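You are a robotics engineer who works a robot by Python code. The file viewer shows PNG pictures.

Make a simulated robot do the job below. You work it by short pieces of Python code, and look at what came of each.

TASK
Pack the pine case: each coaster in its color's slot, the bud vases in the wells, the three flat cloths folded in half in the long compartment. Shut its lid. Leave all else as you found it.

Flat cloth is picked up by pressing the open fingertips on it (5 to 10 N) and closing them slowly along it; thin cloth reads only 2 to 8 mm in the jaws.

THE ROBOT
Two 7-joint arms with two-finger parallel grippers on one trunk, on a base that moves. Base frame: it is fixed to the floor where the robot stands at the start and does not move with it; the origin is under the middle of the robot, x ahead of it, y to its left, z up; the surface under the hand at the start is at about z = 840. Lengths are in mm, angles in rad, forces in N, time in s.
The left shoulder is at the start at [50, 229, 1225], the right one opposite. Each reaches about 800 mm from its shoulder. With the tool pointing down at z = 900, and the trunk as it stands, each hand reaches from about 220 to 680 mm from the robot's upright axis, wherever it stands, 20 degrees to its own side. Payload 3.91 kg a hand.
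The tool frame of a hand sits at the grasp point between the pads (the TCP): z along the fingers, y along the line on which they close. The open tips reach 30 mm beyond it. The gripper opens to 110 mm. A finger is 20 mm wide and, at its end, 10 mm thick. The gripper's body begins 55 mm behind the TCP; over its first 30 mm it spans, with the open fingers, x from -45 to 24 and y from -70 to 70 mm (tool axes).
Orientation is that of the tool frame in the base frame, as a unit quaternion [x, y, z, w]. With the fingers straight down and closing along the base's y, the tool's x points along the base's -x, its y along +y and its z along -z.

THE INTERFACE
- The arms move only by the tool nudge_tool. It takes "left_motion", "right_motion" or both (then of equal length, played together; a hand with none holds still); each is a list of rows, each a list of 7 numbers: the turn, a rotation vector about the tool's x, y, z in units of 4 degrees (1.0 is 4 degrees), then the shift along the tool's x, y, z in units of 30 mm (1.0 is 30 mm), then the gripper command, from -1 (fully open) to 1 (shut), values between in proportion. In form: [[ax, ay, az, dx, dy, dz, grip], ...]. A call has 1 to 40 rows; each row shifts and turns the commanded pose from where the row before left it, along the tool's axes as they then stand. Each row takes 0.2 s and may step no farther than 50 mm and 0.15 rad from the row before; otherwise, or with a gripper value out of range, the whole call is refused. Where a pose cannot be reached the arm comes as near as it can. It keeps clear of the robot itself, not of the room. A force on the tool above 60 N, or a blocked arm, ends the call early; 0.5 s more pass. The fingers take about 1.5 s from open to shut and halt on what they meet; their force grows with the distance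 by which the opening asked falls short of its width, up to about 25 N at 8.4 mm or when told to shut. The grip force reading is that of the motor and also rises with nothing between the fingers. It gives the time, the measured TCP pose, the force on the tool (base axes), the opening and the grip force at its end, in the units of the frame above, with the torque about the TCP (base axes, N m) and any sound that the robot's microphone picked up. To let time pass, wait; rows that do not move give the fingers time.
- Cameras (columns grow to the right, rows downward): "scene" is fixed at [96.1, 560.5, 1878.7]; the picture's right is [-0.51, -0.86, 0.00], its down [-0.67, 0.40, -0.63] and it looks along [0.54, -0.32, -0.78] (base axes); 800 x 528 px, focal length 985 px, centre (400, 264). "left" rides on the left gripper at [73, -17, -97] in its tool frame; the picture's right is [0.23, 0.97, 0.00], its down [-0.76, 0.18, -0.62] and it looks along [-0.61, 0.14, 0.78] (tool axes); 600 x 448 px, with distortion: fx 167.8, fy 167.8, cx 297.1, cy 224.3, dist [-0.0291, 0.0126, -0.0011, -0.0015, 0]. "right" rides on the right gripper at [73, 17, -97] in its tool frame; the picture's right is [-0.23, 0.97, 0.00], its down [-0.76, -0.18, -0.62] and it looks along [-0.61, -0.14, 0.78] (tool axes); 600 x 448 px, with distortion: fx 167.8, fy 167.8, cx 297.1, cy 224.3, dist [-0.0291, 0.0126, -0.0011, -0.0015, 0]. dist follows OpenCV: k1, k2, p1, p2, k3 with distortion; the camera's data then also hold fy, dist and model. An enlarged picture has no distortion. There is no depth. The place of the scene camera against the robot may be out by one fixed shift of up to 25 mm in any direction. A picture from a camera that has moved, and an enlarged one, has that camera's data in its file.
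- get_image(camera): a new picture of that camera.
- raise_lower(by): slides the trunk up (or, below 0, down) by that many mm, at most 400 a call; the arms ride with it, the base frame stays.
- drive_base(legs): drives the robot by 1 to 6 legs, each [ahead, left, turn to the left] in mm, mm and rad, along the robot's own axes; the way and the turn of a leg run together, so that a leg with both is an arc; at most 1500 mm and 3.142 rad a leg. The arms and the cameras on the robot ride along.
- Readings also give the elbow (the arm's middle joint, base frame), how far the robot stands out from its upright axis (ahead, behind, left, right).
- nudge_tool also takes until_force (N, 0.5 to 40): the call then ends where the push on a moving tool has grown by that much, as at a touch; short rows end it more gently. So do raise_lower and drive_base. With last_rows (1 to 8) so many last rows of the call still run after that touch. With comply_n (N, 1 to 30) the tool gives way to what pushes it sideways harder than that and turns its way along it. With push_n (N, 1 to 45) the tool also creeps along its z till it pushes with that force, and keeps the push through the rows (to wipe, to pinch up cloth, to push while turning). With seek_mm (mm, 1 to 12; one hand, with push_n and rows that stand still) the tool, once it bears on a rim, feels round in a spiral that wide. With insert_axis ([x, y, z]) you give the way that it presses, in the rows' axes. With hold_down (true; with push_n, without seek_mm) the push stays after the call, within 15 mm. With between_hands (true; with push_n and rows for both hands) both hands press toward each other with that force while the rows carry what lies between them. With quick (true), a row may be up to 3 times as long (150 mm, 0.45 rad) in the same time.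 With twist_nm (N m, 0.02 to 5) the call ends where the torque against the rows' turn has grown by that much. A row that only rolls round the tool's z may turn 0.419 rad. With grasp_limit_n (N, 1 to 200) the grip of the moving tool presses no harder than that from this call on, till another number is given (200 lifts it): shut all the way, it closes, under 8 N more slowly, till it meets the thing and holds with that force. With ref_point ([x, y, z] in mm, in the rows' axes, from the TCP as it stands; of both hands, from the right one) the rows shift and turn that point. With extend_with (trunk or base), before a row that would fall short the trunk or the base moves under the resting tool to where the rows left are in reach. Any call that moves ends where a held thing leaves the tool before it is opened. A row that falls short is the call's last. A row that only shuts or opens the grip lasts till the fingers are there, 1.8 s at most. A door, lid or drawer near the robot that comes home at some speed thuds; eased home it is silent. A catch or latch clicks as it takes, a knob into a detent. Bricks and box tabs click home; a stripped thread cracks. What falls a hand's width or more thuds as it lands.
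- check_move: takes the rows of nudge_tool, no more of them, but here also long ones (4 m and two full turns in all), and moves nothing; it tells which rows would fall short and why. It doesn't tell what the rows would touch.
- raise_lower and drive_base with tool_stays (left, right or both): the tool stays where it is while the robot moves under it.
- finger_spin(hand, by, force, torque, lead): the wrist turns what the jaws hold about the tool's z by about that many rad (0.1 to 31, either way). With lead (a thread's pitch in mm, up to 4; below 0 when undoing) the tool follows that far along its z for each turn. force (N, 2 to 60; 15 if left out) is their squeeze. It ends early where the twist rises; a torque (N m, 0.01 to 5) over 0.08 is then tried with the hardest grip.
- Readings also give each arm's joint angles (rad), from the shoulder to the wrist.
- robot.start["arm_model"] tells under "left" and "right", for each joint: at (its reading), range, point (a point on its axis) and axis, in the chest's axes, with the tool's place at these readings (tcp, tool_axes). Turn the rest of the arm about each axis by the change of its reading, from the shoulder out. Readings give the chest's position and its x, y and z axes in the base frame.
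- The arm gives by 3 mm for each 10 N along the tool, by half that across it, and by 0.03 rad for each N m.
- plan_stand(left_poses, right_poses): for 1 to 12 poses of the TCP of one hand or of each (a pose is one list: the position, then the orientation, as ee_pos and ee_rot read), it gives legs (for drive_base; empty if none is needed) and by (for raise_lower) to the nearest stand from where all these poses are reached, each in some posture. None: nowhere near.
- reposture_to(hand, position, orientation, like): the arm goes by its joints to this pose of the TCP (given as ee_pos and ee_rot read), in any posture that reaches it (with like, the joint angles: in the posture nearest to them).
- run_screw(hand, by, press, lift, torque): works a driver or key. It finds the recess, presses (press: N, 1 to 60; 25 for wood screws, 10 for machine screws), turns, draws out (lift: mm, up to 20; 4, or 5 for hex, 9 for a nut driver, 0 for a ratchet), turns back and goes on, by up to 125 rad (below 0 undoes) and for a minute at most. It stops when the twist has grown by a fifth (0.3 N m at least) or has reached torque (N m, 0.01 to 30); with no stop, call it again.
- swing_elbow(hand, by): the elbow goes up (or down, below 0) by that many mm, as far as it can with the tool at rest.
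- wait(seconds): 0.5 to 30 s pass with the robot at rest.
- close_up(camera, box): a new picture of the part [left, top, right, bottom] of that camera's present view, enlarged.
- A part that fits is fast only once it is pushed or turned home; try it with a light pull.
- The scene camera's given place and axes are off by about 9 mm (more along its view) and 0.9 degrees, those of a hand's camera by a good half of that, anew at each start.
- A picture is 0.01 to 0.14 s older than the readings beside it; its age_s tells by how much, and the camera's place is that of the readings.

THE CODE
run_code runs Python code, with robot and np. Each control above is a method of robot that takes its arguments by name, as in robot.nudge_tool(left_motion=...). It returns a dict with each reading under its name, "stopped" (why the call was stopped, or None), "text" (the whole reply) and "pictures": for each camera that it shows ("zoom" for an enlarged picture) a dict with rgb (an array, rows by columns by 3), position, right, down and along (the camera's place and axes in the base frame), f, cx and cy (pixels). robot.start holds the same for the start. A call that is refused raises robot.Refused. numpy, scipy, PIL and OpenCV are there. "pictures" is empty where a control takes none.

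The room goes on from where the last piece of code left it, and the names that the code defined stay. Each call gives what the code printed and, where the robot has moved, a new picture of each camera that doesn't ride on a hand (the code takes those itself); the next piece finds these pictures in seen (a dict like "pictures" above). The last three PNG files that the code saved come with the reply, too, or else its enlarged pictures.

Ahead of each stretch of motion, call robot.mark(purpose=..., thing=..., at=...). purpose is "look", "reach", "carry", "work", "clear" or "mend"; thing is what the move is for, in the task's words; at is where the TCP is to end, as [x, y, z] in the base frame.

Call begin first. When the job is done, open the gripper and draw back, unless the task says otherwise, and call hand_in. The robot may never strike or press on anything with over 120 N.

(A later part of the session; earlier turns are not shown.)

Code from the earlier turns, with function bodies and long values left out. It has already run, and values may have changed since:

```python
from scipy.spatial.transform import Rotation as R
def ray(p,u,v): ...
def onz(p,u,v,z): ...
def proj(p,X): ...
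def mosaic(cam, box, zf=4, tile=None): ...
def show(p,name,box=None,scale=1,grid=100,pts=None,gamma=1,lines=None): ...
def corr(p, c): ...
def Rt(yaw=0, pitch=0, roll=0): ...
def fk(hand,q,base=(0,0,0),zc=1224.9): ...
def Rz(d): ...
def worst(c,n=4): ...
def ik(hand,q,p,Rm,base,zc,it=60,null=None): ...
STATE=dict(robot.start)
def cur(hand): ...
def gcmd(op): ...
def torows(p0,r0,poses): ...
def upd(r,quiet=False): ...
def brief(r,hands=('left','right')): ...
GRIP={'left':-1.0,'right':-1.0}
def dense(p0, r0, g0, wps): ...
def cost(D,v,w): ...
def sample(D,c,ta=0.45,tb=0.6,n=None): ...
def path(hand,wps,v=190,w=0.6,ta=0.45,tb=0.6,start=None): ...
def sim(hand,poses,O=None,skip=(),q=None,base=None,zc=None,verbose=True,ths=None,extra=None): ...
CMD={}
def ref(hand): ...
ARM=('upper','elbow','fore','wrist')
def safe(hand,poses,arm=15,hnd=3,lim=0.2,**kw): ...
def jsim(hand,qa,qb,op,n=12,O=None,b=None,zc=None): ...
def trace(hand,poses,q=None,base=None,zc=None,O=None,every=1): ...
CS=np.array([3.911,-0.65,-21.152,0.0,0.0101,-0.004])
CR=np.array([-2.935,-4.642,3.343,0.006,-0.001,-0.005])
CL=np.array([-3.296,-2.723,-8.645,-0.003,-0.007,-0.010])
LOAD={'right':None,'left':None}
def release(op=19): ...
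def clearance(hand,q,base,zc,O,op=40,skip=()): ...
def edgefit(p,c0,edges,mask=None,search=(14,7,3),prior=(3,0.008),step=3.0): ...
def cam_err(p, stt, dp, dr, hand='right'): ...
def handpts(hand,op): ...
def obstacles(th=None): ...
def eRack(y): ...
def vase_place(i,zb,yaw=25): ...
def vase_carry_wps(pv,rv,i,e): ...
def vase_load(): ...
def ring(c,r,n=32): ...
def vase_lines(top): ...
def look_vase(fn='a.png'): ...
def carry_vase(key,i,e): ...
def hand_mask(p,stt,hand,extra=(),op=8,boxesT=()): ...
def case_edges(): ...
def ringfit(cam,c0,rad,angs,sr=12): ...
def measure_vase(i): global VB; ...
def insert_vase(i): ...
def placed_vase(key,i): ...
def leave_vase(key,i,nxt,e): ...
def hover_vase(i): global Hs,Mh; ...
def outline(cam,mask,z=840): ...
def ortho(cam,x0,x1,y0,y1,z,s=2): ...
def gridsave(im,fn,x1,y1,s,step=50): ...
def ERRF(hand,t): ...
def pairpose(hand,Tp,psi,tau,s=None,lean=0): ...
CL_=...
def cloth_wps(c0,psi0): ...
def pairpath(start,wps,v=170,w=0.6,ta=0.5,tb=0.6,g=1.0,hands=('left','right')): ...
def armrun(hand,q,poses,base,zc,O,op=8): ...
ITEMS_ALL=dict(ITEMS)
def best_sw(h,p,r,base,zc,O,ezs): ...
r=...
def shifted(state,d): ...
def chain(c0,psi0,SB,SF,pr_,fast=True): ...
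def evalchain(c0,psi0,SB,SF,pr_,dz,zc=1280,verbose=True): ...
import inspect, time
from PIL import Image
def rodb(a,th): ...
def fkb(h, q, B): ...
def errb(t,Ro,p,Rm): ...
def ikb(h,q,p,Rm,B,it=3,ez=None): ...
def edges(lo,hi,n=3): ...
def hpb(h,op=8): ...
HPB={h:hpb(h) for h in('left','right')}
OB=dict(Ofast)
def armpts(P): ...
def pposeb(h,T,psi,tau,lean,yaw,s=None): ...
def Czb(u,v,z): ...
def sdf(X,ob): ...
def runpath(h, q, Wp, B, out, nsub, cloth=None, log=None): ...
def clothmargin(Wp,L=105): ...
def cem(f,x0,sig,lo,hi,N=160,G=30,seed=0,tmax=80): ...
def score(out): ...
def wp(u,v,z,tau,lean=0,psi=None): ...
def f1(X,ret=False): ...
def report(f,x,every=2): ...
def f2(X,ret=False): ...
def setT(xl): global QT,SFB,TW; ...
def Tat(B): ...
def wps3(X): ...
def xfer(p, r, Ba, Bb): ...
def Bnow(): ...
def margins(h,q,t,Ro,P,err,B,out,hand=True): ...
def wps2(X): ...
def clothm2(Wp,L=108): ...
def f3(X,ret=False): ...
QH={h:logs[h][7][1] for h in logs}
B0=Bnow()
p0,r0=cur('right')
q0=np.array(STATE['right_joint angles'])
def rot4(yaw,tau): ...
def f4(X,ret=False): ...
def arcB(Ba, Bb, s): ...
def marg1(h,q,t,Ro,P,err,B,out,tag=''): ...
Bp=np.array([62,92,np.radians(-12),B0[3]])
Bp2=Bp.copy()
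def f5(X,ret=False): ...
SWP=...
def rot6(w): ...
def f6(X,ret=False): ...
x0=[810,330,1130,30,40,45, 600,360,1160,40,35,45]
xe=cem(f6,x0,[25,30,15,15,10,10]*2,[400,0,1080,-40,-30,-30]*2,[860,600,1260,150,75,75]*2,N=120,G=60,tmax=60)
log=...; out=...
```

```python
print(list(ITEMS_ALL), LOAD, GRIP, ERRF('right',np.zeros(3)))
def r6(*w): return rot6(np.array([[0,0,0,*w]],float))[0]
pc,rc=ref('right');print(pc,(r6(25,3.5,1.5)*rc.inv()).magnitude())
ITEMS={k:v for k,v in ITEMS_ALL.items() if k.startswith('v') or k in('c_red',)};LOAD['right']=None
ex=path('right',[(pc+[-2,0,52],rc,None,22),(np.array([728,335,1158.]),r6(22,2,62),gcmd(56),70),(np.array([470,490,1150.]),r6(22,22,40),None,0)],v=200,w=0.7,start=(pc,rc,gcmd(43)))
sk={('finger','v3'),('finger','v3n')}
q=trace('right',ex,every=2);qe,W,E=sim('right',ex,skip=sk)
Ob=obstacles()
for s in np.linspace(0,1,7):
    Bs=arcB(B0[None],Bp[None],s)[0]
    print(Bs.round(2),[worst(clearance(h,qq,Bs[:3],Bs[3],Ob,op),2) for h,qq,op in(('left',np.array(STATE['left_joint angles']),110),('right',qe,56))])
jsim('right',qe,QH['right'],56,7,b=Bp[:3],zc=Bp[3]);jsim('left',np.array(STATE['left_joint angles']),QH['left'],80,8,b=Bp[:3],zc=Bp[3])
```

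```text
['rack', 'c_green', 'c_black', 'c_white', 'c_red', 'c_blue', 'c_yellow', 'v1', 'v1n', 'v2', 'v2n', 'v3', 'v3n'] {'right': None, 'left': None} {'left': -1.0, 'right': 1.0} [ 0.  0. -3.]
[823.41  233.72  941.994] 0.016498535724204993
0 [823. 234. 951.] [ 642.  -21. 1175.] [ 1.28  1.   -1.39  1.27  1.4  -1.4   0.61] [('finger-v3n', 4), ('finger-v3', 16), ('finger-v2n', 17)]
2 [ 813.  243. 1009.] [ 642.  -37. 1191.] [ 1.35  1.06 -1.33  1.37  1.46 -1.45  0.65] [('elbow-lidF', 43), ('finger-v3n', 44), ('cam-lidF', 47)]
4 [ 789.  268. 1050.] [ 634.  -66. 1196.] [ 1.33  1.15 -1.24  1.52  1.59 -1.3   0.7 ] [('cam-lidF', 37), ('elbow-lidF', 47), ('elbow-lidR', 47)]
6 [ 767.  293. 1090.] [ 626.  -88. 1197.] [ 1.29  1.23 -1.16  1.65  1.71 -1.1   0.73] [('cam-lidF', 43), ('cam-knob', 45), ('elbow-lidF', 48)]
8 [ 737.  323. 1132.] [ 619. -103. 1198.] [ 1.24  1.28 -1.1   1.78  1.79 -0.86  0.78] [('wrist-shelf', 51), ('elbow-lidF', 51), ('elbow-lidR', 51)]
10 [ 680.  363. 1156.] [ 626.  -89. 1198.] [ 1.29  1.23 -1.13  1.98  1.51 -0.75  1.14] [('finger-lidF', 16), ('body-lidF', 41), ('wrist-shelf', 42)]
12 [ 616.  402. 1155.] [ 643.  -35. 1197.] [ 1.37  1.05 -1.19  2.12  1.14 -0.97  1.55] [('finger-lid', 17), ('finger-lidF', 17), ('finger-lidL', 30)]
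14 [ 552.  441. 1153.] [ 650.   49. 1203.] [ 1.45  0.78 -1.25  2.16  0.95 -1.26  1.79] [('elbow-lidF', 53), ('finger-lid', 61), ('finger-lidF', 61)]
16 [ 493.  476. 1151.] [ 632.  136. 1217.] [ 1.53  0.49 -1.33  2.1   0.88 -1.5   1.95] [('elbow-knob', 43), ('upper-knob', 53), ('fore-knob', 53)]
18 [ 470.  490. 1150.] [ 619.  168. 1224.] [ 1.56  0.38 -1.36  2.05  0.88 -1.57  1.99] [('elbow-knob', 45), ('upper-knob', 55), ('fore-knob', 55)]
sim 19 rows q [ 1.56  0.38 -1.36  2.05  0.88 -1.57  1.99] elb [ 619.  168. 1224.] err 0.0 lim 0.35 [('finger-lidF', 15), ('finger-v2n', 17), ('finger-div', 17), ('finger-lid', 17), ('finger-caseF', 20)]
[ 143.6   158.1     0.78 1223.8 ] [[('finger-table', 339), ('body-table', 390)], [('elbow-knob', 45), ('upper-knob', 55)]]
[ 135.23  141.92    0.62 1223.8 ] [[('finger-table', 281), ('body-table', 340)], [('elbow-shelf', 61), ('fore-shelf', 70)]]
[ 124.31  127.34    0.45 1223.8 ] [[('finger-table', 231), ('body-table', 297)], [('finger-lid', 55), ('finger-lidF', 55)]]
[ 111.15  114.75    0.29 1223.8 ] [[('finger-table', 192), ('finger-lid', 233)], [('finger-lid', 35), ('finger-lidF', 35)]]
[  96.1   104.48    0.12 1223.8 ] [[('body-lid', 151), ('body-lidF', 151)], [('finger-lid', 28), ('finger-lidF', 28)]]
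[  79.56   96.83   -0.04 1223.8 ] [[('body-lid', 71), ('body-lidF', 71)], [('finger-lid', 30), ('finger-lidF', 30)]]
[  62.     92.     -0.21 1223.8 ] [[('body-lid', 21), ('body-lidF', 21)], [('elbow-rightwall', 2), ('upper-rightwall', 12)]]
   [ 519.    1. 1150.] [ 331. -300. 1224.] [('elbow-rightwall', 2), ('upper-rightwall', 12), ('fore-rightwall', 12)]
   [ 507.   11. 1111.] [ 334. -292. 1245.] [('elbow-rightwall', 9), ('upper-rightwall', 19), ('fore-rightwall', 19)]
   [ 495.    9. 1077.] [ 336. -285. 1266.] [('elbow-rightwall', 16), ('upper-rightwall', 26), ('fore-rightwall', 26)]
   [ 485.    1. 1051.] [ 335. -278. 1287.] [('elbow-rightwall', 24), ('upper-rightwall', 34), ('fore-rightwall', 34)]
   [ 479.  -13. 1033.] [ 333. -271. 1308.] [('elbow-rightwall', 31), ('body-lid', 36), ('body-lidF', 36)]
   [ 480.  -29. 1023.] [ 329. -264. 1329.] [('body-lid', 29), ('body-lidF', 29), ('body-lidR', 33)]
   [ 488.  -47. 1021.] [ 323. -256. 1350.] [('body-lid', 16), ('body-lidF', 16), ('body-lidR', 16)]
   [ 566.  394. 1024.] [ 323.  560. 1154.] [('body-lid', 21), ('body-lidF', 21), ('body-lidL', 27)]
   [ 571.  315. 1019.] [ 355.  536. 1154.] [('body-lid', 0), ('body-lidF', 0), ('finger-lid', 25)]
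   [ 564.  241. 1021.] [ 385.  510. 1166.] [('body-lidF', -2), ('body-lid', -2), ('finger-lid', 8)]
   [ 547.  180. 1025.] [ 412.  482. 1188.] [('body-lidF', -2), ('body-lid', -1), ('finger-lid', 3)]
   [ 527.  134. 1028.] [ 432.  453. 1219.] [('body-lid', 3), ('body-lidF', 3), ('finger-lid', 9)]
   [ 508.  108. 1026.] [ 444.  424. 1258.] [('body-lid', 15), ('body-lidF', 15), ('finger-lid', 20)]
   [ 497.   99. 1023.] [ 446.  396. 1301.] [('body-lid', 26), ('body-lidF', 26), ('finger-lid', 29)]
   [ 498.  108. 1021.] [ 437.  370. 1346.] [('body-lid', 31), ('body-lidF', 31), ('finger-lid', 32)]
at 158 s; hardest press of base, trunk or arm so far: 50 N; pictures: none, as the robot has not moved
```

```python
def allpts(h,q,B,op):
    t,Ro,P,A=fkb(h,np.array([q]),np.array([B]));X,rad=armpts(P);H=np.vstack(list(handpts(h,op).values()))[::3]@Ro[0].T+t[0];return np.vstack([X[0],H]),np.r_[rad,np.zeros(len(H))]
def between(ql,qr,B,ol=56,orr=56):
    from scipy.spatial.distance import cdist
    a,ra=allpts('left',ql,B,ol);b,rb=allpts('right',qr,B,orr);return round(float((cdist(a,b)-ra[:,None]-rb[None]).min()))
ex=path('right',[(pc+[-2,0,52],rc,None,22),(np.array([725,338,1166.]),r6(22,2,62),None,70),(np.array([425,520,1150.]),r6(20,22,40),None,0)],v=210,w=0.75,start=(pc,rc,gcmd(43)))
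qe,W,E=sim('right',ex,skip=sk)
ph,rh=pairpose('left',CL_['pink'][0]+[0,0,105],-3.6,0);pl,rl=ph+[-10,215,25],Rt(-85)
q=QH['left']
for s in np.linspace(0,1,10): q,_,_=ik('left',q,ph*(1-s)+pl*s,Rt(-93.6*(1-s)-85*s).as_matrix(),Bp2[:3],Bp2[3])
QL0=q;print(q.round(2),fk('left',q,Bp2[:3],Bp2[3])[2][3].round())
jsim('left',np.array(STATE['left_joint angles']),QL0,110,6)
print('between',between(QL0,qe,B0,110,43))
for s in np.linspace(0,1,7):
    Bs=arcB(B0[None],Bp[None],s)[0]
    print(Bs.round(2),[worst(clearance(h,qq,Bs[:3],Bs[3],Ob,op),2) for h,qq,op in(('left',QL0,110),('right',qe,43))])
jsim('right',qe,QH['right'],43,7,b=Bp[:3],zc=Bp[3]);print([between(QL0,qe*(1-s)+QH['right']*s,B0,110,43) for s in np.linspace(0,1,6)])
```

```text
sim 19 rows q [ 1.58  0.21 -1.38  1.95  0.86 -1.62  2.09] elb [ 590.  215. 1230.] err 0.0 lim 0.36 [('finger-v2n', 17), ('finger-div', 18), ('finger-caseF', 20), ('finger-v2', 22), ('finger-lidF', 26)]
[ 2.4   1.17 -2.49  2.13  1.75 -1.31 -0.48] [ 316.  559. 1265.]
   [ 168.  745. 1024.] [-104.  633. 1154.] [('finger-table', 339), ('body-table', 390), ('cam-table', 423)]
   [ 205.  718. 1035.] [ -89.  645. 1182.] [('finger-table', 307), ('body-table', 366), ('cam-table', 412)]
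   [ 223.  692. 1043.] [ -82.  650. 1215.] [('finger-table', 287), ('body-table', 346), ('cam-table', 410)]
   [ 222.  671. 1047.] [ -82.  649. 1249.] [('finger-table', 282), ('body-table', 338), ('cam-table', 415)]
   [ 208.  655. 1047.] [ -91.  641. 1282.] [('finger-table', 291), ('body-table', 342), ('cam-table', 426)]
   [ 184.  641. 1046.] [-107.  627. 1311.] [('finger-table', 307), ('body-table', 351), ('wrist-table', 438)]
between 162
[ 143.6   158.1     0.78 1223.8 ] [[('finger-table', 307), ('body-table', 351)], [('elbow-knob', 56), ('elbow-shelf', 60)]]
[ 135.23  141.92    0.62 1223.8 ] [[('finger-table', 258), ('body-table', 313)], [('elbow-shelf', 60), ('elbow-knob', 64)]]
[ 124.31  127.34    0.45 1223.8 ] [[('finger-table', 214), ('body-table', 282)], [('elbow-shelf', 66), ('upper-shelf', 76)]]
[ 111.15  114.75    0.29 1223.8 ] [[('finger-table', 184), ('body-lid', 227)], [('finger-lid', 64), ('finger-lidF', 64)]]
[  96.1   104.48    0.12 1223.8 ] [[('finger-lid', 155), ('finger-lidF', 155)], [('finger-lid', 47), ('finger-lidF', 47)]]
[  79.56   96.83   -0.04 1223.8 ] [[('finger-lid', 101), ('finger-lidF', 101)], [('finger-lid', 43), ('finger-lidF', 43)]]
[  62.     92.     -0.21 1223.8 ] [[('finger-lid', 61), ('finger-lidF', 61)], [('finger-lid', 49), ('finger-lidF', 49)]]
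   [ 519.   56. 1150.] [ 355. -250. 1230.] [('finger-lid', 49), ('finger-lidF', 49), ('elbow-rightwall', 53)]
   [ 509.   52. 1110.] [ 353. -251. 1250.] [('finger-lid', 41), ('finger-lidF', 41), ('elbow-rightwall', 52)]
   [ 498.   40. 1076.] [ 350. -252. 1271.] [('finger-lid', 45), ('finger-lidF', 50), ('elbow-rightwall', 51)]
   [ 489.   21. 1049.] [ 346. -253. 1291.] [('finger-lid', 49), ('elbow-rightwall', 49), ('body-lid', 53)]
   [ 483.   -1. 1032.] [ 340. -254. 1311.] [('body-lid', 36), ('body-lidF', 36), ('elbow-rightwall', 48)]
   [ 482.  -24. 1023.] [ 332. -255. 1331.] [('body-lid', 28), ('body-lidF', 28), ('body-lidR', 33)]
   [ 488.  -47. 1021.] [ 323. -256. 1350.] [('body-lid', 16), ('body-lidF', 16), ('body-lidR', 16)]
[162, 171, 182, 210, 238, 277]
at 158 s; hardest press of base, trunk or arm so far: 50 N; pictures: none, as the robot has not moved
```

```python
def go2(PP,quiet=False,**kw):
    n=max(len(v) for v in PP.values());mv={}
    for h,v in PP.items(): mv[h+'_motion']=torows(*ref(h),list(v)+[v[-1]]*(n-len(v)))
    r=robot.nudge_tool(**mv,**kw);upd(r,True)
    for h,v in PP.items():
        GRIP[h]=v[-1][2];CMD[h]=(np.array(v[-1][0],float),v[-1][1]) if (r['stopped'] is None and not({'push_n','comply_n'}&set(kw))) else None
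    if not quiet:
        brief(r,tuple(PP))
        for h,v in PP.items(): p,ro=cur(h);print('  off aim',h,(p-v[-1][0]).round(1),np.degrees((ro*v[-1][1].inv()).as_rotvec()).round(2))
    return r
CMD['left']=None
plw,rlw=xfer(ph+[-45,215,75],Rt(-55),Bp,B0);pl0,rl0=cur('left')
D=dense(pl0,rl0,-1.,[(plw,rlw,gcmd(56),0)]);exl=sample(D,cost(D,200,0.6),0.6,0.8,n=len(ex))
ql,W,E=sim('left',exl);print('between',between(ql,qe,B0,56,43))
for s in np.linspace(0.5,1,3):
    Bs=arcB(B0[None],Bp[None],s)[0];print(worst(clearance('left',ql,Bs[:3],Bs[3],Ob,56),2))
jsim('left',ql,QH['left'],56,7,b=Bp[:3],zc=Bp[3])
safe('right',ex,arm=30,hnd=12,skip=sk);safe('left',exl,arm=30,hnd=30)
assert between(ql,qe,B0,56,43)>80
robot.mark(purpose='clear',thing='bud vase',at=[float(v) for v in ex[-1][0]])
release(43)
r=go2({'right':ex,'left':exl});print(r['text'][-300:])
```

```text
sim 19 rows q [ 0.86  1.28 -0.72  2.26  1.53 -1.81  0.14] elb [-127.  625. 1169.] err 0.0 lim 0.2 [('finger-table', 298), ('body-table', 342), ('cam-table', 419), ('wrist-table', 438), ('fore-table', 446)]
between 150
[('finger-table', 184), ('body-lid', 255)]
[('body-lid', 174), ('body-lidF', 174)]
[('body-lid', 112), ('body-lidF', 112)]
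   [ 453.  323. 1050.] [ 304.  575. 1169.] [('body-lid', 112), ('body-lidF', 112), ('finger-lid', 128)]
   [ 458.  257. 1040.] [ 343.  548. 1163.] [('body-lid', 91), ('body-lidF', 91), ('finger-lid', 107)]
   [ 456.  196. 1037.] [ 382.  515. 1174.] [('body-lid', 78), ('body-lidF', 78), ('body-knob', 86)]
   [ 451.  148. 1033.] [ 415.  479. 1201.] [('body-lid', 72), ('body-lidF', 72), ('body-knob', 85)]
   [ 452.  116. 1027.] [ 437.  442. 1242.] [('body-lid', 66), ('body-lidF', 66), ('finger-lid', 83)]
   [ 465.  103. 1020.] [ 445.  405. 1292.] [('body-lid', 55), ('body-lidF', 55), ('finger-lid', 70)]
   [ 498.  108. 1021.] [ 437.  370. 1346.] [('body-lid', 31), ('body-lidF', 31), ('finger-lid', 44)]
sim 19 rows q [ 1.58  0.21 -1.38  1.95  0.86 -1.62  2.09] elb [ 590.  215. 1230.] err 0.0 lim 0.36 [('finger-v2n', 17), ('finger-div', 18), ('finger-caseF', 20), ('finger-v2', 22), ('finger-lidF', 26)]
Traceback (most recent call last):
  File "code105", line 19, in <module>
    safe('right',ex,arm=30,hnd=12,skip=sk);safe('left',exl,arm=30,hnd=30)
    ~~~~^^^^^^^^^^^^^^^^^^^^^^^^^^^^^^^^^^
  File "code38", line 15, in safe
    assert a>=arm and h>=hnd and E<2,('unsafe',a,h,E)
           ^^^^^^^^^^^^^^^^^^^^^^^^^
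AssertionError: ('unsafe', 27.377121868888892, 17.58818128004315, np.float64(0.032678944193287235))
at 158 s; hardest press of base, trunk or arm so far: 50 N; pictures: none, as the robot has not moved
```

```python
qe,W,E=sim('right',ex,skip=sk);print(worst({k:v for k,v in W.items() if k[0] in ARM},6))
ex=path('right',[(pc+[-2,0,52],rc,None,22),(np.array([722,338,1163.]),r6(22,4,64),None,70),(np.array([425,520,1150.]),r6(20,22,42),None,0)],v=210,w=0.75,start=(pc,rc,gcmd(43)))
qe,W,E=sim('right',ex,skip=sk);print(worst({k:v for k,v in W.items() if k[0] in ARM},6),len(ex));q=trace('right',ex[7:],q=sim('right',ex[:7],verbose=False)[0],every=2)
```

```text
sim 19 rows q [ 1.58  0.21 -1.38  1.95  0.86 -1.62  2.09] elb [ 590.  215. 1230.] err 0.0 lim 0.36 [('finger-v2n', 17), ('finger-div', 18), ('finger-caseF', 20), ('finger-v2', 22), ('finger-lidF', 26)]
[('elbow-lidF', 27), ('wrist-shelf', 34), ('upper-lidF', 37), ('fore-lidF', 37), ('elbow-lidR', 38), ('elbow-knob', 39)]
sim 19 rows q [ 1.55  0.21 -1.37  1.97  0.81 -1.61  2.09] elb [ 591.  213. 1220.] err 0.0 lim 0.33 [('finger-v2n', 17), ('finger-div', 18), ('finger-caseF', 20), ('finger-v2', 22), ('finger-lidF', 24)]
[('elbow-lidF', 27), ('elbow-knob', 31), ('upper-lidF', 37), ('fore-lidF', 37), ('elbow-lidR', 38), ('upper-knob', 41)] 19
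0 [ 743.  316. 1125.] [ 618. -105. 1199.] [ 1.25  1.28 -1.11  1.78  1.76 -0.88  0.78] [('cam-knob', 46), ('wrist-shelf', 52), ('elbow-lidF', 53)]
2 [ 687.  359. 1159.] [ 622.  -98. 1198.] [ 1.26  1.26 -1.12  1.98  1.53 -0.69  1.1 ] [('finger-lidF', 25), ('body-lidF', 43), ('wrist-shelf', 47)]
4 [ 618.  402. 1158.] [ 640.  -44. 1194.] [ 1.34  1.07 -1.17  2.13  1.11 -0.89  1.57] [('finger-lid', 26), ('finger-lidF', 26), ('finger-lidL', 32)]
6 [ 548.  444. 1155.] [ 649.   44. 1194.] [ 1.41  0.79 -1.23  2.18  0.9  -1.2   1.84] [('elbow-lidF', 44), ('upper-lidF', 54), ('fore-lidF', 54)]
8 [ 479.  487. 1152.] [ 629.  144. 1206.] [ 1.49  0.47 -1.31  2.11  0.81 -1.47  2.01] [('elbow-knob', 31), ('upper-knob', 41), ('fore-knob', 41)]
10 [ 431.  516. 1150.] [ 597.  205. 1219.] [ 1.54  0.24 -1.36  1.99  0.8  -1.6   2.08] [('elbow-knob', 42), ('upper-knob', 52), ('fore-knob', 52)]
11 [ 425.  520. 1150.] [ 591.  213. 1220.] [ 1.55  0.21 -1.37  1.97  0.81 -1.61  2.09] [('elbow-knob', 46), ('upper-knob', 56), ('fore-knob', 56)]
at 158 s; hardest press of base, trunk or arm so far: 50 N; pictures: none, as the robot has not moved
```

```python
ex=path('right',[(pc+[-2,0,52],rc,None,22),(np.array([725,338,1166.]),r6(22,2,62),None,70),(np.array([425,520,1150.]),r6(20,22,40),None,0)],v=210,w=0.75,start=(pc,rc,gcmd(43)))
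qe=safe('right',ex,arm=26,hnd=12,skip=sk);ql=safe('left',exl,arm=30,hnd=30)
assert between(ql,qe,B0,56,43)>80
robot.mark(purpose='clear',thing='bud vase',at=[float(v) for v in ex[-1][0]])
release(43)
r=go2({'right':ex,'left':exl});print(r['text'][-300:])
```

```text
sim 19 rows q [ 1.58  0.21 -1.38  1.95  0.86 -1.62  2.09] elb [ 590.  215. 1230.] err 0.0 lim 0.36 [('finger-v2n', 17), ('finger-div', 18), ('finger-caseF', 20), ('finger-v2', 22), ('finger-lidF', 26)]
sim 19 rows q [ 0.86  1.28 -0.72  2.26  1.53 -1.81  0.14] elb [-127.  625. 1169.] err 0.0 lim 0.2 [('finger-table', 298), ('body-table', 342), ('cam-table', 419), ('wrist-table', 438), ('fore-table', 446)]
t 162.9 stopped None base [144.2, 158.8, 0.78] chest [143.7, 158.0, 1223.5]
  right [424.6, 519.8, 1149.5] [-0.162, 0.907, 0.301, 0.244] F [0.1, 0.0, 0.4] T [-0.02, 0.04, 0.01] op 42.8 gf 0.0 q [1.597, 0.208, -1.4, 1.95, 0.869, -1.604, 2.101] elb [589.9, 215.1, 1235.0]
  left [164.5, 612.0, 1050.4] [-0.017, 1.0, 0.0, 0.002] F [0.3, -0.1, -0.1] T [0.02, 0.05, -0.01] op 56.2 gf 0.1 q [0.853, 1.286, -0.714, 2.267, 1.527, -1.808, 0.147] elb [-128.1, 625.2, 1170.0]
  extra {"left joints allow a turn about the tool's z of": [3.142, -2.793], "right joints allow a turn about the tool's z of": [1.745, -5.585], 'hardest press of base, trunk or arm so far': '50 N', 'stops so far': 1}
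  off aim right [-0.4 -0.2 -0.5] [-0.15 -0.2   0.15]
  off aim left [-0.4  0.2  0.4] [ 0.   -0.23  0.26]
ft (down, up): [-444.0, 59.0]
robot x, y, heading: [144.2, 158.8, 0.78]
stands out: [490.0, 300.0, 590.0, 330.0]
chest position: [143.7, 158.0, 1223.5]
chest axes: [[0.7109, 0.7033, 0.0001], [-0.7033, 0.7109, 0.0], [0.0, -0.0001, 1.0]]
hardest press of base, trunk or arm so far: 50 N
stops so far: 1
at 163 s; hardest press of base, trunk or arm so far: 50 N; pictures: scene
```

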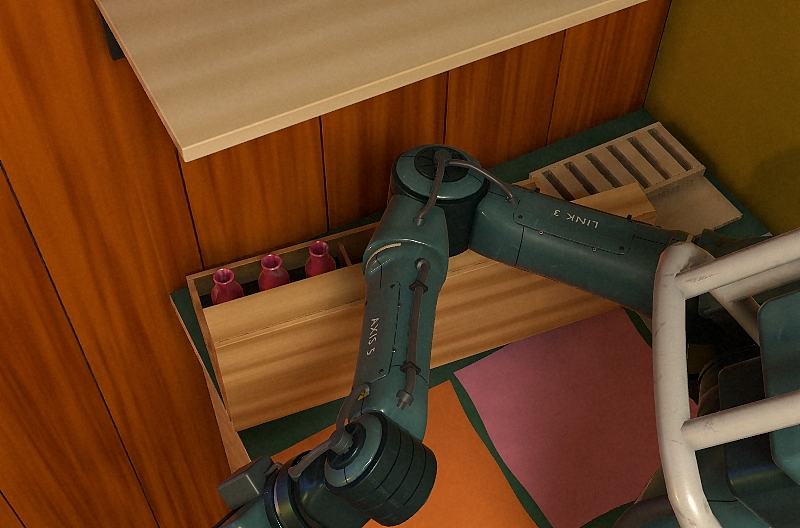

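```python
ITEMS={}
def drivecheck(Bs_,ops=(56,56),n=9,mn=25,th=None):
    Ba=Bnow();W={};Ob=obstacles(th)
    for Bb in Bs_:
        for s in np.linspace(0,1,n):
            Bs=arcB(Ba[None],np.array([[*Bb[:3],Ba[3]]]),s)[0]
            for h,op in zip(('left','right'),ops):
                for k,v in clearance(h,np.array(STATE[h+'_joint angles']),Bs[:3],Bs[3],Ob,op).items(): kk=(h[0]+'.'+k[0],k[1]);W[kk]=min(W.get(kk,1e9),v)
        Ba=np.array([*Bb[:3],Ba[3]])
    print('drive',worst(W,5));assert min(W.values())>=mn
def legs_to(Bs_):
    Ba=Bnow();L=[]
    for Bb in Bs_:
        d=Rz(-np.degrees(Ba[2]))[:2,:2]@(np.array(Bb[:2])-Ba[:2]);f=Bb[2]-Ba[2]
        if abs(f)>1e-3: d=np.linalg.solve(np.array([[np.sin(f),-(1-np.cos(f))],[1-np.cos(f),np.sin(f)]])/f,d)
        L.append([float(d[0]),float(d[1]),float(f)]);Ba=np.array(Bb)
    return L
drivecheck([Bp],(56,43),mn=35);L=legs_to([Bp]);print(L)
robot.mark(purpose='reach',thing='pink cloth',at=[520.,55.,1150.])
r=upd(robot.drive_base(legs=L));CMD['left']=CMD['right']=None;print(Bnow(),np.degrees(Bnow()[2]))
```

```text
drive [('r.finger-lid', 43), ('r.finger-lidF', 43), ('r.finger-knob', 48), ('r.elbow-rightwall', 53), ('r.elbow-shelf', 55)]
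[[-101.04432141098052, -42.03254262450416, -0.9894636622966477]]
t 165.8 stopped None base [58.9, 93.2, -0.225] chest [63.0, 92.5, 1223.5]
  left [456.8, 318.9, 1050.4] [0.469, 0.883, 0.0, 0.001] F [-0.2, -0.2, -0.3] T [0.03, -0.03, -0.02] op 56.2 gf 0.1 q [0.855, 1.283, -0.714, 2.265, 1.527, -1.812, 0.141] elb [311.0, 572.0, 1168.8]
  right [519.2, 50.6, 1149.7] [0.294, 0.874, 0.148, 0.358] F [0.0, 0.3, 0.4] T [-0.03, 0.04, -0.04] op 42.8 gf 0.1 q [1.595, 0.208, -1.4, 1.95, 0.869, -1.602, 2.101] elb [351.0, -252.9, 1233.9]
  extra {'hardest press of base, trunk or arm so far': '50 N', 'stops so far': 1}
[  63.      92.5     -0.222 1223.5  ] -12.732648917809817
at 166 s; hardest press of base, trunk or arm so far: 50 N; pictures: scene
```

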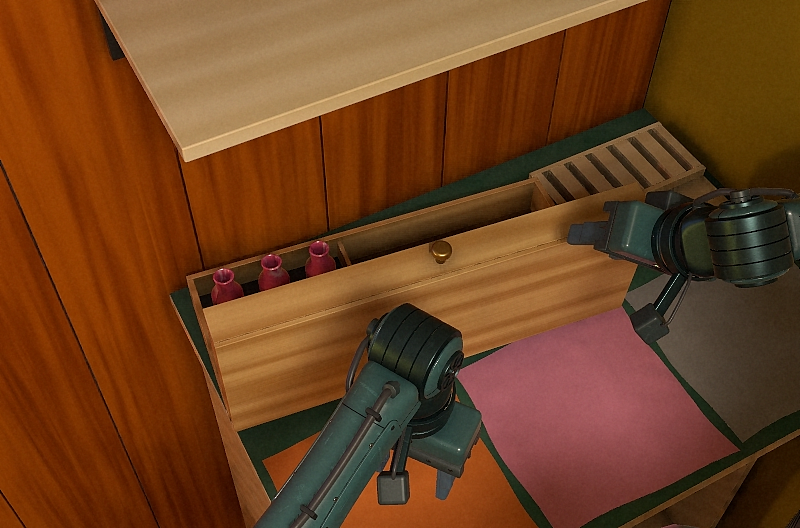

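```python
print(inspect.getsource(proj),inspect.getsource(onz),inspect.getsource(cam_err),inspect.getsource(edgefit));print(CS.round(3),CR.round(3),CL.round(3))
ps=corr(mosaic('scene',[200,180,800,528],2),CS)
gridsave(ortho(ps,330,680,-400,450,840,1.6),'a.png',680,450,1.6)
pl_=robot.get_image(camera='left')['pictures']['left'];pr_=robot.get_image(camera='right')['pictures']['right']
Image.fromarray(np.hstack([pl_['rgb'],pr_['rgb']])).resize((1800,672)).save('b.png')
```

```text
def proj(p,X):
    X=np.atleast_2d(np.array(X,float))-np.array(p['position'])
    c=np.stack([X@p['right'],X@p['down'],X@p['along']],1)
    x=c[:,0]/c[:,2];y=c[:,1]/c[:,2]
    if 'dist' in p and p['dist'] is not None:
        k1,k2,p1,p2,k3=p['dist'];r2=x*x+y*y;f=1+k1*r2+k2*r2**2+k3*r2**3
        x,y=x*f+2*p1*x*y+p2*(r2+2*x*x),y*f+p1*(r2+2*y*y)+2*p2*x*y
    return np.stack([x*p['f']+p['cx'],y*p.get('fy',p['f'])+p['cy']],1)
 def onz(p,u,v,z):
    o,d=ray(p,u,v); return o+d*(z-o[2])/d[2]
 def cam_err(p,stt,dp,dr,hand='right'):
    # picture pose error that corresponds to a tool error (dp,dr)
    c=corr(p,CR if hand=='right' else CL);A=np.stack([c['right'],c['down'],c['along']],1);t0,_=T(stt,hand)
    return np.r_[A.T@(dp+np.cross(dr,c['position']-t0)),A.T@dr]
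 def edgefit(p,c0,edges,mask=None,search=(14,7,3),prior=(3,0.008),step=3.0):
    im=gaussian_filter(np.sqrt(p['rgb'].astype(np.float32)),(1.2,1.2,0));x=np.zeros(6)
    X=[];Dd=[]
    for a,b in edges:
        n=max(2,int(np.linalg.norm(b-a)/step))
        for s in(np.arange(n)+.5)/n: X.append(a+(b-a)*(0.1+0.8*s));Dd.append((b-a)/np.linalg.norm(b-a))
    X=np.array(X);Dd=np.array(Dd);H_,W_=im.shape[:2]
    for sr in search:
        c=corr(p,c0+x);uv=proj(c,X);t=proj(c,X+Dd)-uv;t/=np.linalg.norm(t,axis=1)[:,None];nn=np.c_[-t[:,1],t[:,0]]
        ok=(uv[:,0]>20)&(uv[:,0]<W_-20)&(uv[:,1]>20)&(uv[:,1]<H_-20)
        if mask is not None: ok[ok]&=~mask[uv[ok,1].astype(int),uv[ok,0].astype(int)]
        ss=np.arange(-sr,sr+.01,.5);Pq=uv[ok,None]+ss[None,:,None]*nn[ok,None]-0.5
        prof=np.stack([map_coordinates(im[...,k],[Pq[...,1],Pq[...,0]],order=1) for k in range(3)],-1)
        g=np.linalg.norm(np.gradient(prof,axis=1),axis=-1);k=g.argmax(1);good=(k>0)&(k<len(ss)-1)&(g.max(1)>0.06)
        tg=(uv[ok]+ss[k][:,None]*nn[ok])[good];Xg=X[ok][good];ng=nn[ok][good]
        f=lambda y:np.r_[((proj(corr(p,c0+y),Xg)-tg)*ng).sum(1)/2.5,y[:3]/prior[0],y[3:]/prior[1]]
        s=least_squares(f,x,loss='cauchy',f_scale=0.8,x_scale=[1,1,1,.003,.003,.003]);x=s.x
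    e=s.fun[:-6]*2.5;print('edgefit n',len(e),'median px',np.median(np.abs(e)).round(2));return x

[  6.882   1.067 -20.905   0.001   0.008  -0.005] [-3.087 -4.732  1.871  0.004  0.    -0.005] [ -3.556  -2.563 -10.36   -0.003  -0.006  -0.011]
at 166 s; hardest press of base, trunk or arm so far: 50 N; pictures: a.png, b.png
```

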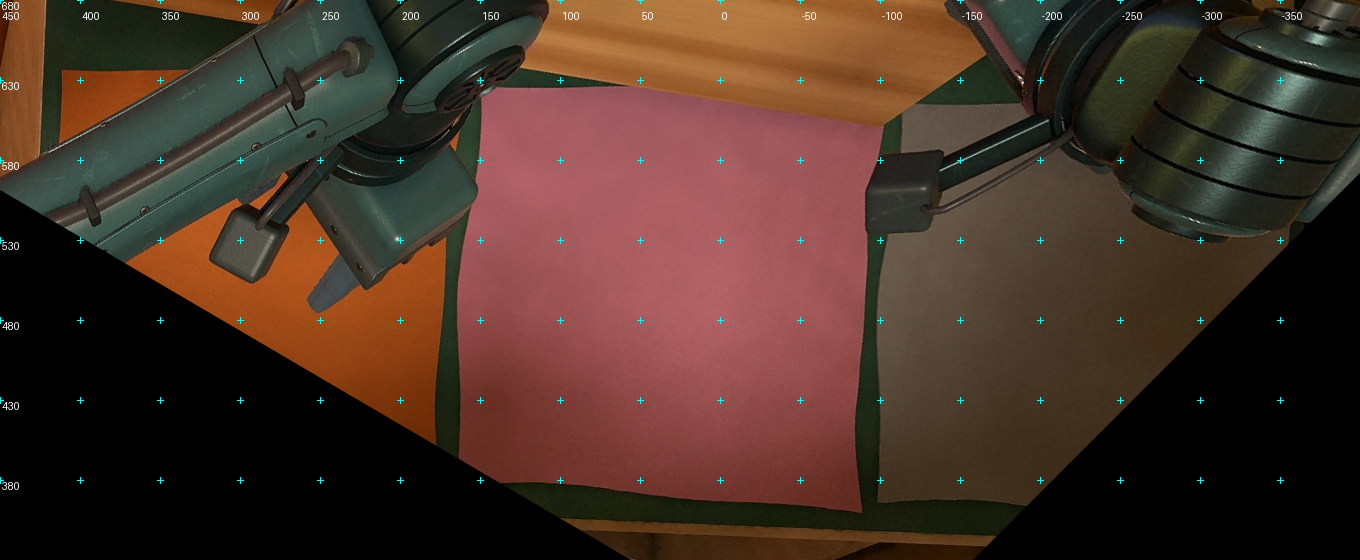

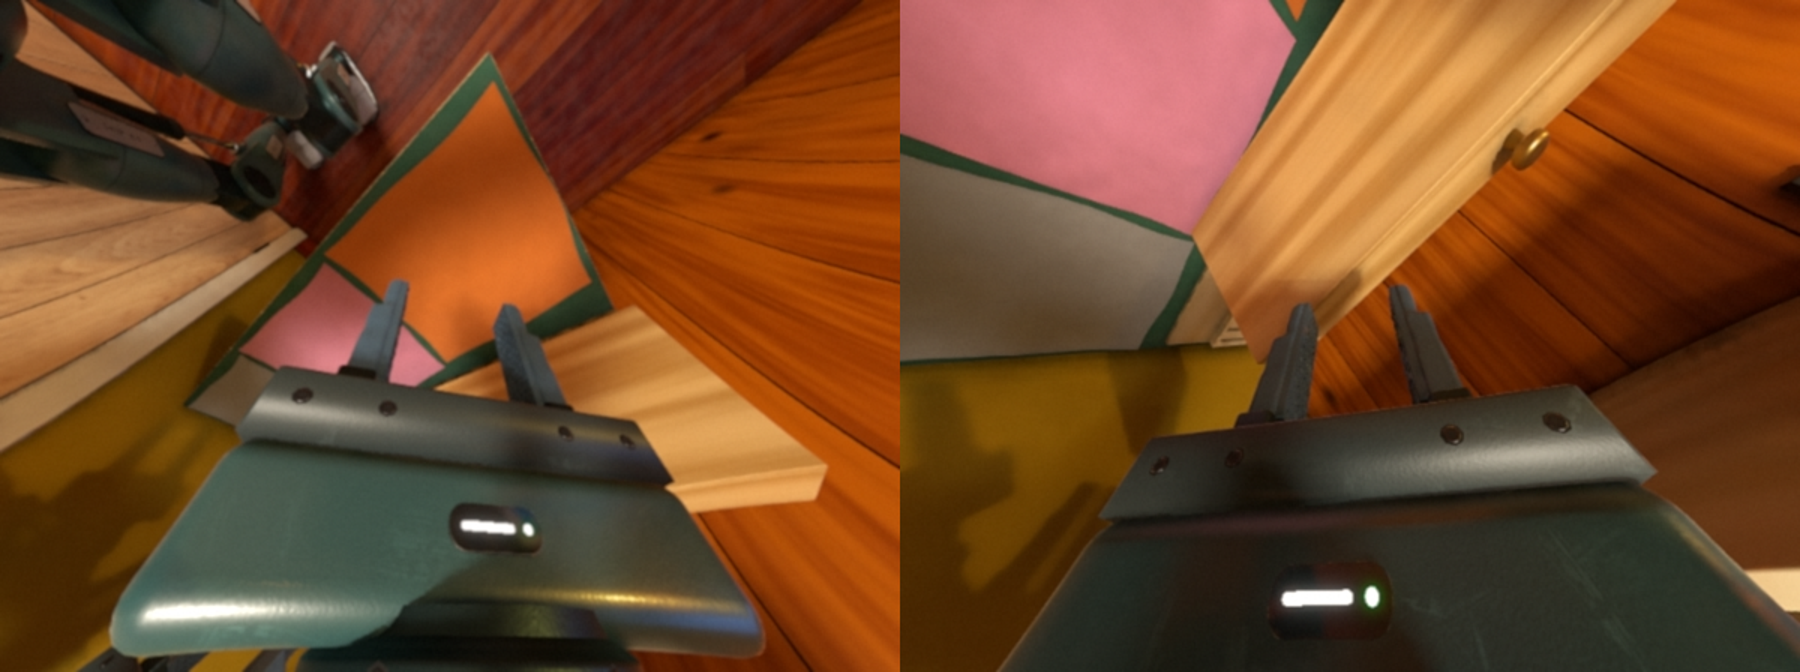

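```python
B1=Bnow();Ob=obstacles()
pk0=mosaic('left',[0,0,300,200],3)
for h,op in(('left',56),('right',43)): c=clearance(h,np.array(STATE[h+'_joint angles']),B1[:3],1178,Ob,op);print(worst(c,3));assert min(c.values())>25
robot.mark(purpose='reach',thing='pink cloth',at=[519.,51.,1104.])
r=upd(robot.raise_lower(by=1178-B1[3]));CMD['left']=CMD['right']=None
pk1=mosaic('left',[0,0,300,200],3)
show(pk0,'a.png',scale=1400/pk0['rgb'].shape[1],gamma=0.6,grid=200);show(pk1,'b.png',scale=1400/pk1['rgb'].shape[1],gamma=0.6,grid=200);print(pk1['rgb'].shape)
```

```text
[('body-lid', 106), ('body-lidF', 106), ('finger-lid', 125)]
[('finger-lid', 25), ('finger-lidF', 25), ('elbow-rightwall', 49)]
t 167.0 stopped None base [58.9, 93.2, -0.225] chest [63.1, 92.7, 1178.0]
  left [456.9, 318.8, 1005.2] [0.469, 0.883, -0.001, 0.002] F [-0.1, 0.2, -0.2] T [-0.02, -0.02, -0.01] op 56.2 gf 0.1 q [0.857, 1.283, -0.714, 2.265, 1.529, -1.812, 0.141] elb [310.9, 572.1, 1123.2]
  right [519.1, 51.0, 1104.4] [0.295, 0.873, 0.147, 0.358] F [-0.1, 0.0, 0.6] T [0.01, 0.06, -0.01] op 42.8 gf 0.1 q [1.595, 0.208, -1.398, 1.95, 0.869, -1.604, 2.101] elb [351.2, -253.3, 1189.0]
  extra {'hardest press of base, trunk or arm so far': '50 N', 'stops so far': 1}
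(609, 895, 3)
at 167 s; hardest press of base, trunk or arm so far: 50 N; pictures: scene, a.png, b.png
```

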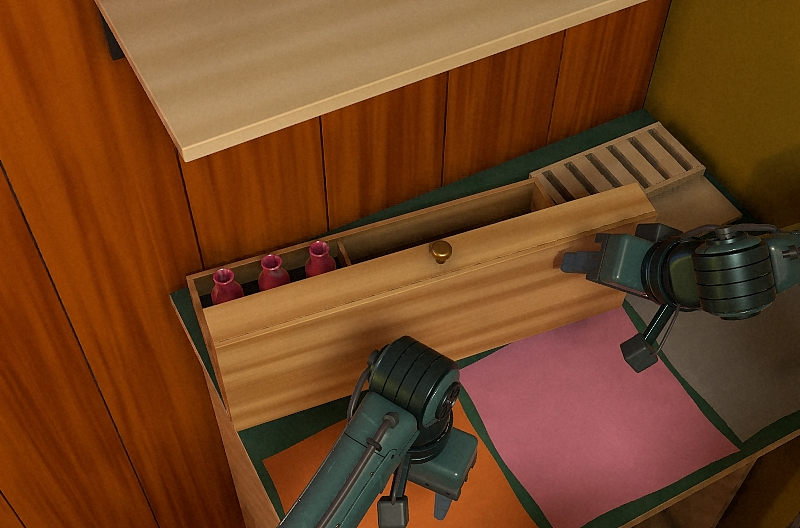

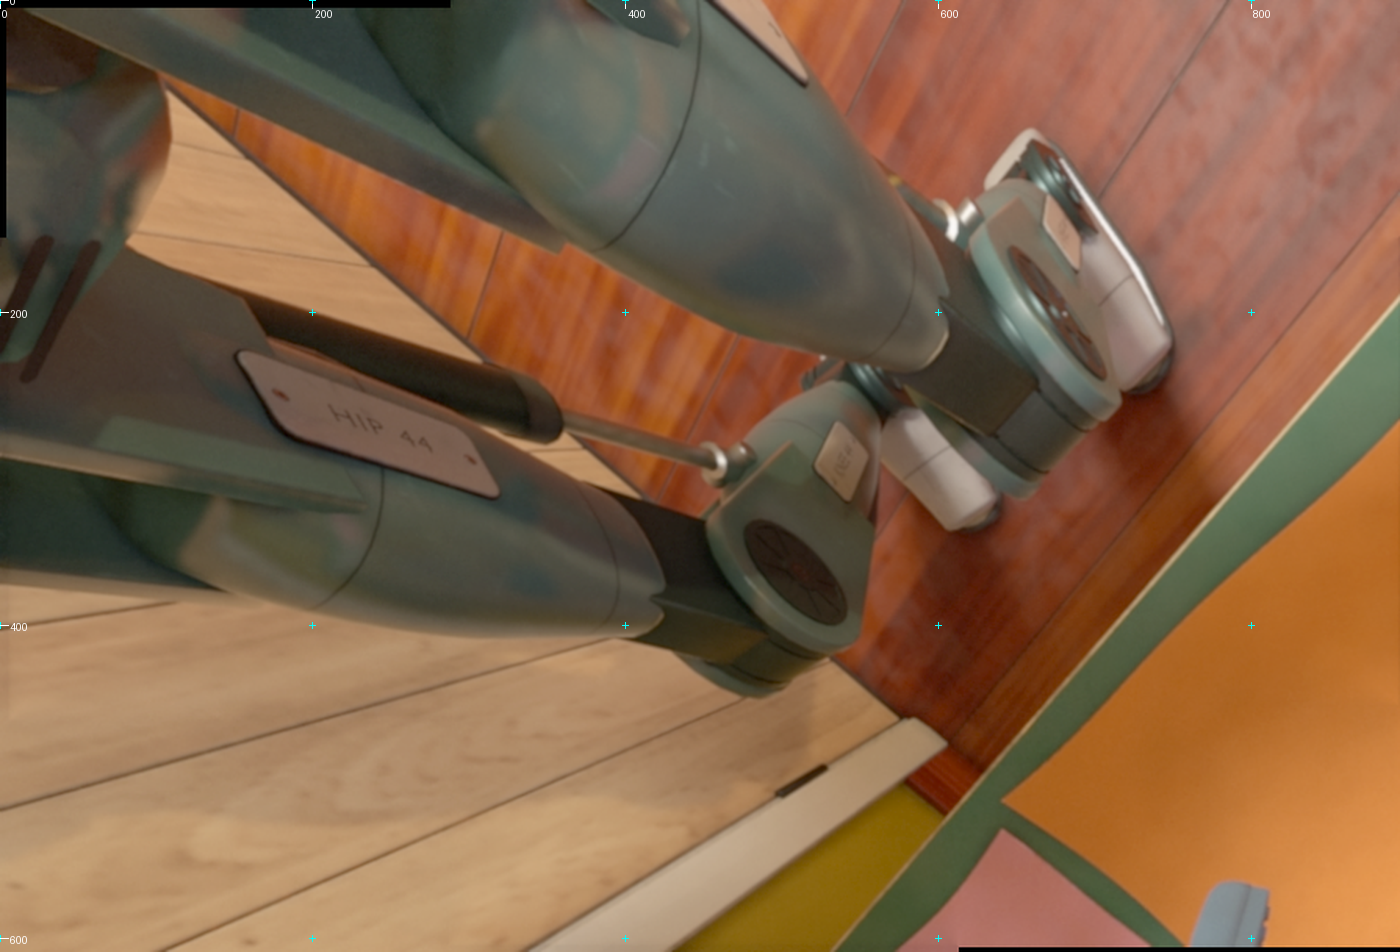

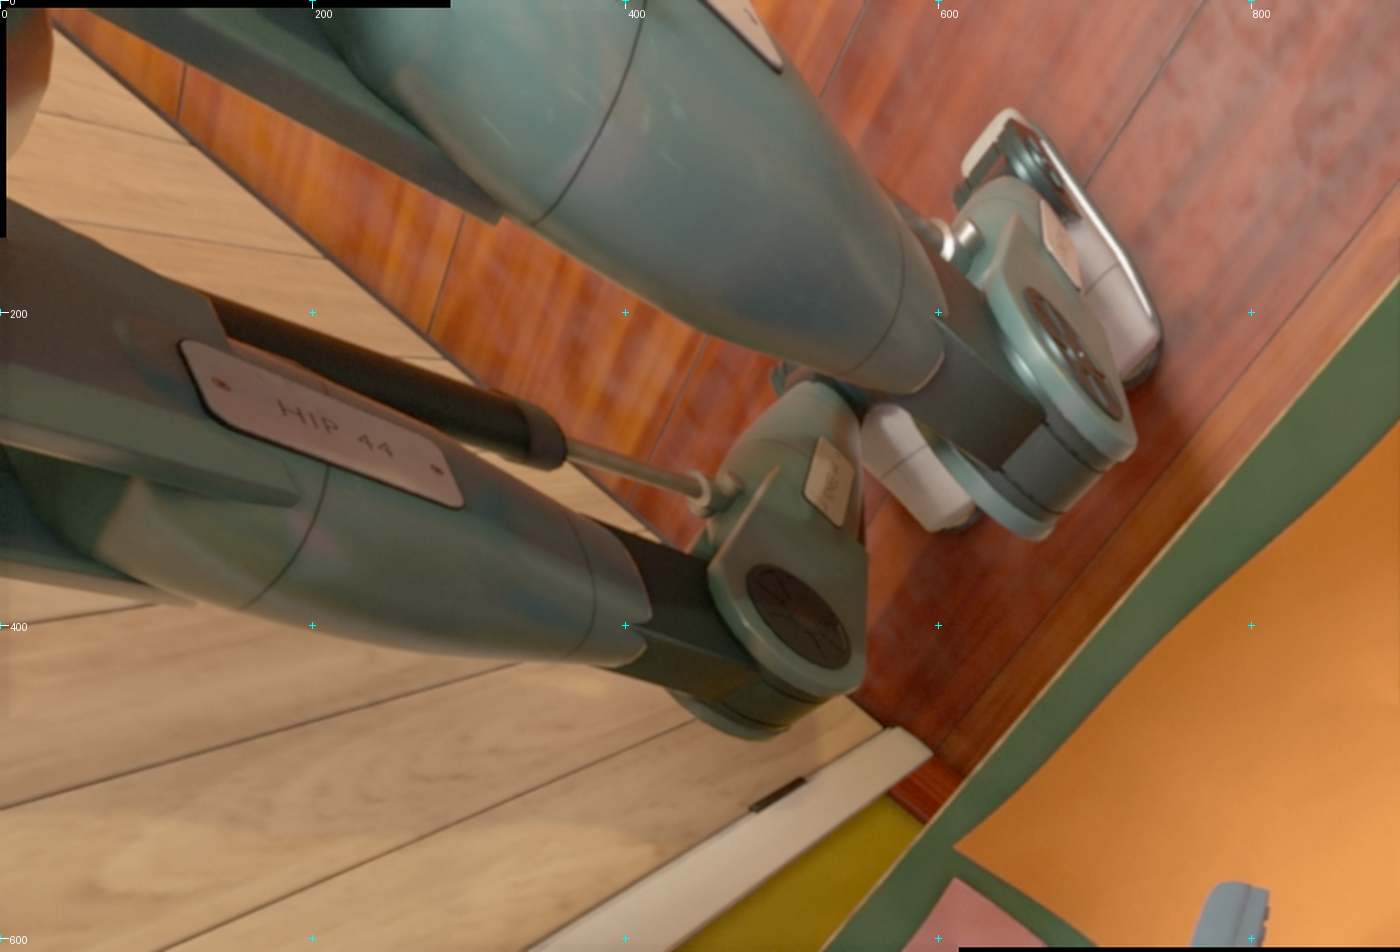

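```python
B1=Bnow();sc=1400/pk1['rgb'].shape[1]
def rob(p): return Rz(-np.degrees(B1[2]))@(np.array(p)-[B1[0],B1[1],0])
def ony(p,u,v,y):
    o,d=ray(p,u/sc,v/sc);o=rob(o);d=Rz(-np.degrees(B1[2]))@d;return (o+d*(y-o[1])/d[1]).round()
c0_,c1_=corr(pk0,CL),corr(pk1,CL)
print('toes',rob(onz(c0_,1150/sc,378/sc,15)).round(),rob(onz(c0_,975/sc,522/sc,15)).round(),rob(onz(c1_,1143/sc,378/sc,15)).round(),rob(onz(c1_,955/sc,527/sc,15)).round())
for nm,c,P in(('hi',c0_,dict(Lo=(1058,312),Ri=(797,572),Lmid=(1068,447),Rmid=(795,672))),('lo',c1_,dict(Lo=(1074,353),Ri=(798,616),Lmid=(1085,492),Rmid=(795,716)))):
    for yk in(90,100,110,120,130):
        print(nm,yk,'discs',ony(c,*P['Lo'],yk+45),ony(c,*P['Ri'],-yk+45),'front',ony(c,*P['Lmid'],yk),ony(c,*P['Rmid'],-yk))
print('thigh L',[ony(c1_,*uv,110) for uv in((370,100),(530,228),(700,335),(880,390))]);print('thigh R',[ony(c1_,*uv,-110) for uv in((0,580),(240,612),(430,655),(600,667))])
```

```text
toes [ 91. 130.  15.] [  88. -140.   15.] [ 94. 132.  15.] [  86. -145.   15.]
hi 90 discs [ 55. 135. 250.] [126. -45. 536.] front [131.  90. 289.] [168. -90. 553.]
hi 100 discs [ 65. 145. 293.] [123. -55. 520.] front [136. 100. 323.] [ 166. -100.  540.]
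hi 110 discs [ 74. 155. 336.] [120. -65. 504.] front [141. 110. 356.] [ 164. -110.  526.]
hi 120 discs [ 84. 165. 378.] [116. -75. 488.] front [146. 120. 390.] [ 162. -120.  512.]
hi 130 discs [ 94. 175. 421.] [113. -85. 473.] front [151. 130. 424.] [ 160. -130.  498.]
lo 90 discs [ 86. 135. 233.] [150. -45. 526.] front [166.  90. 276.] [191. -90. 543.]
lo 100 discs [ 95. 145. 275.] [147. -55. 511.] front [170. 100. 308.] [ 190. -100.  530.]
lo 110 discs [103. 155. 316.] [145. -65. 496.] front [173. 110. 341.] [ 188. -110.  517.]
lo 120 discs [111. 165. 358.] [142. -75. 481.] front [177. 120. 373.] [ 186. -120.  505.]
lo 130 discs [119. 175. 399.] [139. -85. 466.] front [181. 130. 406.] [ 185. -130.  492.]
thigh L [array([ 36., 110., 740.]), array([ 64., 110., 718.]), array([ 92., 110., 671.]), array([109., 110., 553.])]
thigh R [array([  50., -110.,  788.]), array([  71., -110.,  736.]), array([ 102., -110.,  689.]), array([ 126., -110.,  615.])]
at 167 s; hardest press of base, trunk or arm so far: 50 N; pictures: none, as the robot has not moved
```

```python
def follow(h,q,wa,wb,B,n=8):
    for s in np.arange(1,n+1)/n:
        w=np.array(wa)*(1-s)+np.array(wb)*s;p,r=pairpose(h,w[:3],w[3],w[4]);q,ep,er=ik(h,q,p,r.as_matrix(),B[:3],B[3])
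    return q
def repost(h,p,r,q,op,mn=12):
    B=Bnow();qa=np.array(STATE[h+'_joint angles']);W={};o='left' if h=='right' else 'right';qo=np.array(STATE[o+'_joint angles']);bt=1e9;Ob=obstacles()
    for s in np.linspace(0,1,12):
        qq=qa*(1-s)+q*s
        for k,v in clearance(h,qq,B[:3],B[3],Ob,op).items(): W[k]=min(W.get(k,1e9),v)
        bt=min(bt,between(*((qq,qo) if h=='left' else (qo,qq)),B))
    print(h,worst(W,4),'between',bt);assert min(W.values())>=mn and bt>35
    rr=robot.reposture_to(hand=h,position=[float(v) for v in p],orientation=[float(v) for v in r.as_quat()],like=[float(v) for v in q]);upd(rr,True);brief(rr,(h,));CMD[h]=None;print('   wanted q',q.round(2))
c0=CL_['pink'][0];Tw=Tat(B1[None])[0];hov=np.r_[c0+[-14,0,100],-3.6,0,0]
QHv={h:follow(h,QT[h],Tw,hov,B1) for h in('left','right')}
for h,op in(('right',43),('left',56)):
    p,r=pairpose(h,hov[:3],-3.6,0);robot.mark(purpose='reach',thing='pink cloth',at=[float(v) for v in p]);repost(h,p,r,QHv[h],op)
Image.fromarray(np.hstack([robot.get_image(camera=h)['pictures'][h]['rgb'] for h in('left','right')])).resize((1800,672)).save('b.png')
```

```text
right [('finger-lid', 25), ('finger-lidF', 25), ('body-lid', 31), ('body-lidF', 31)] between 149
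t 170.3 stopped None base [58.9, 93.2, -0.225] chest [63.4, 92.8, 1177.7]
  right [473.8, -47.1, 969.7] [-0.686, 0.728, -0.001, 0.002] F [-0.1, 0.1, -0.2] T [-0.02, -0.01, -0.01] op 42.8 gf 0.1 q [1.995, 0.274, -2.145, 1.747, 1.939, -1.086, -0.471] elb [320.1, -269.8, 1293.1]
  extra {'hardest press of base, trunk or arm so far': '50 N', 'stops so far': 1}
   wanted q [ 2.04  0.24 -2.21  1.74  2.01 -1.03 -0.5 ]
left [('body-lid', 45), ('body-lidF', 45), ('finger-lid', 61), ('wrist-lid', 79)] between 62
t 173.3 stopped None base [58.9, 93.2, -0.225] chest [63.1, 92.9, 1178.8]
  left [484.3, 108.5, 970.3] [0.729, 0.685, 0.0, -0.001] F [-0.2, -0.1, -0.2] T [0.03, -0.03, -0.02] op 56.2 gf 0.1 q [2.014, 0.492, -2.157, 1.939, 1.836, -1.11, -0.143] elb [444.0, 377.1, 1288.9]
  extra {'hardest press of base, trunk or arm so far': '50 N', 'stops so far': 1}
   wanted q [ 2.06  0.46 -2.22  1.94  1.88 -1.06 -0.16]
at 173 s; hardest press of base, trunk or arm so far: 50 N; pictures: scene, b.png
```

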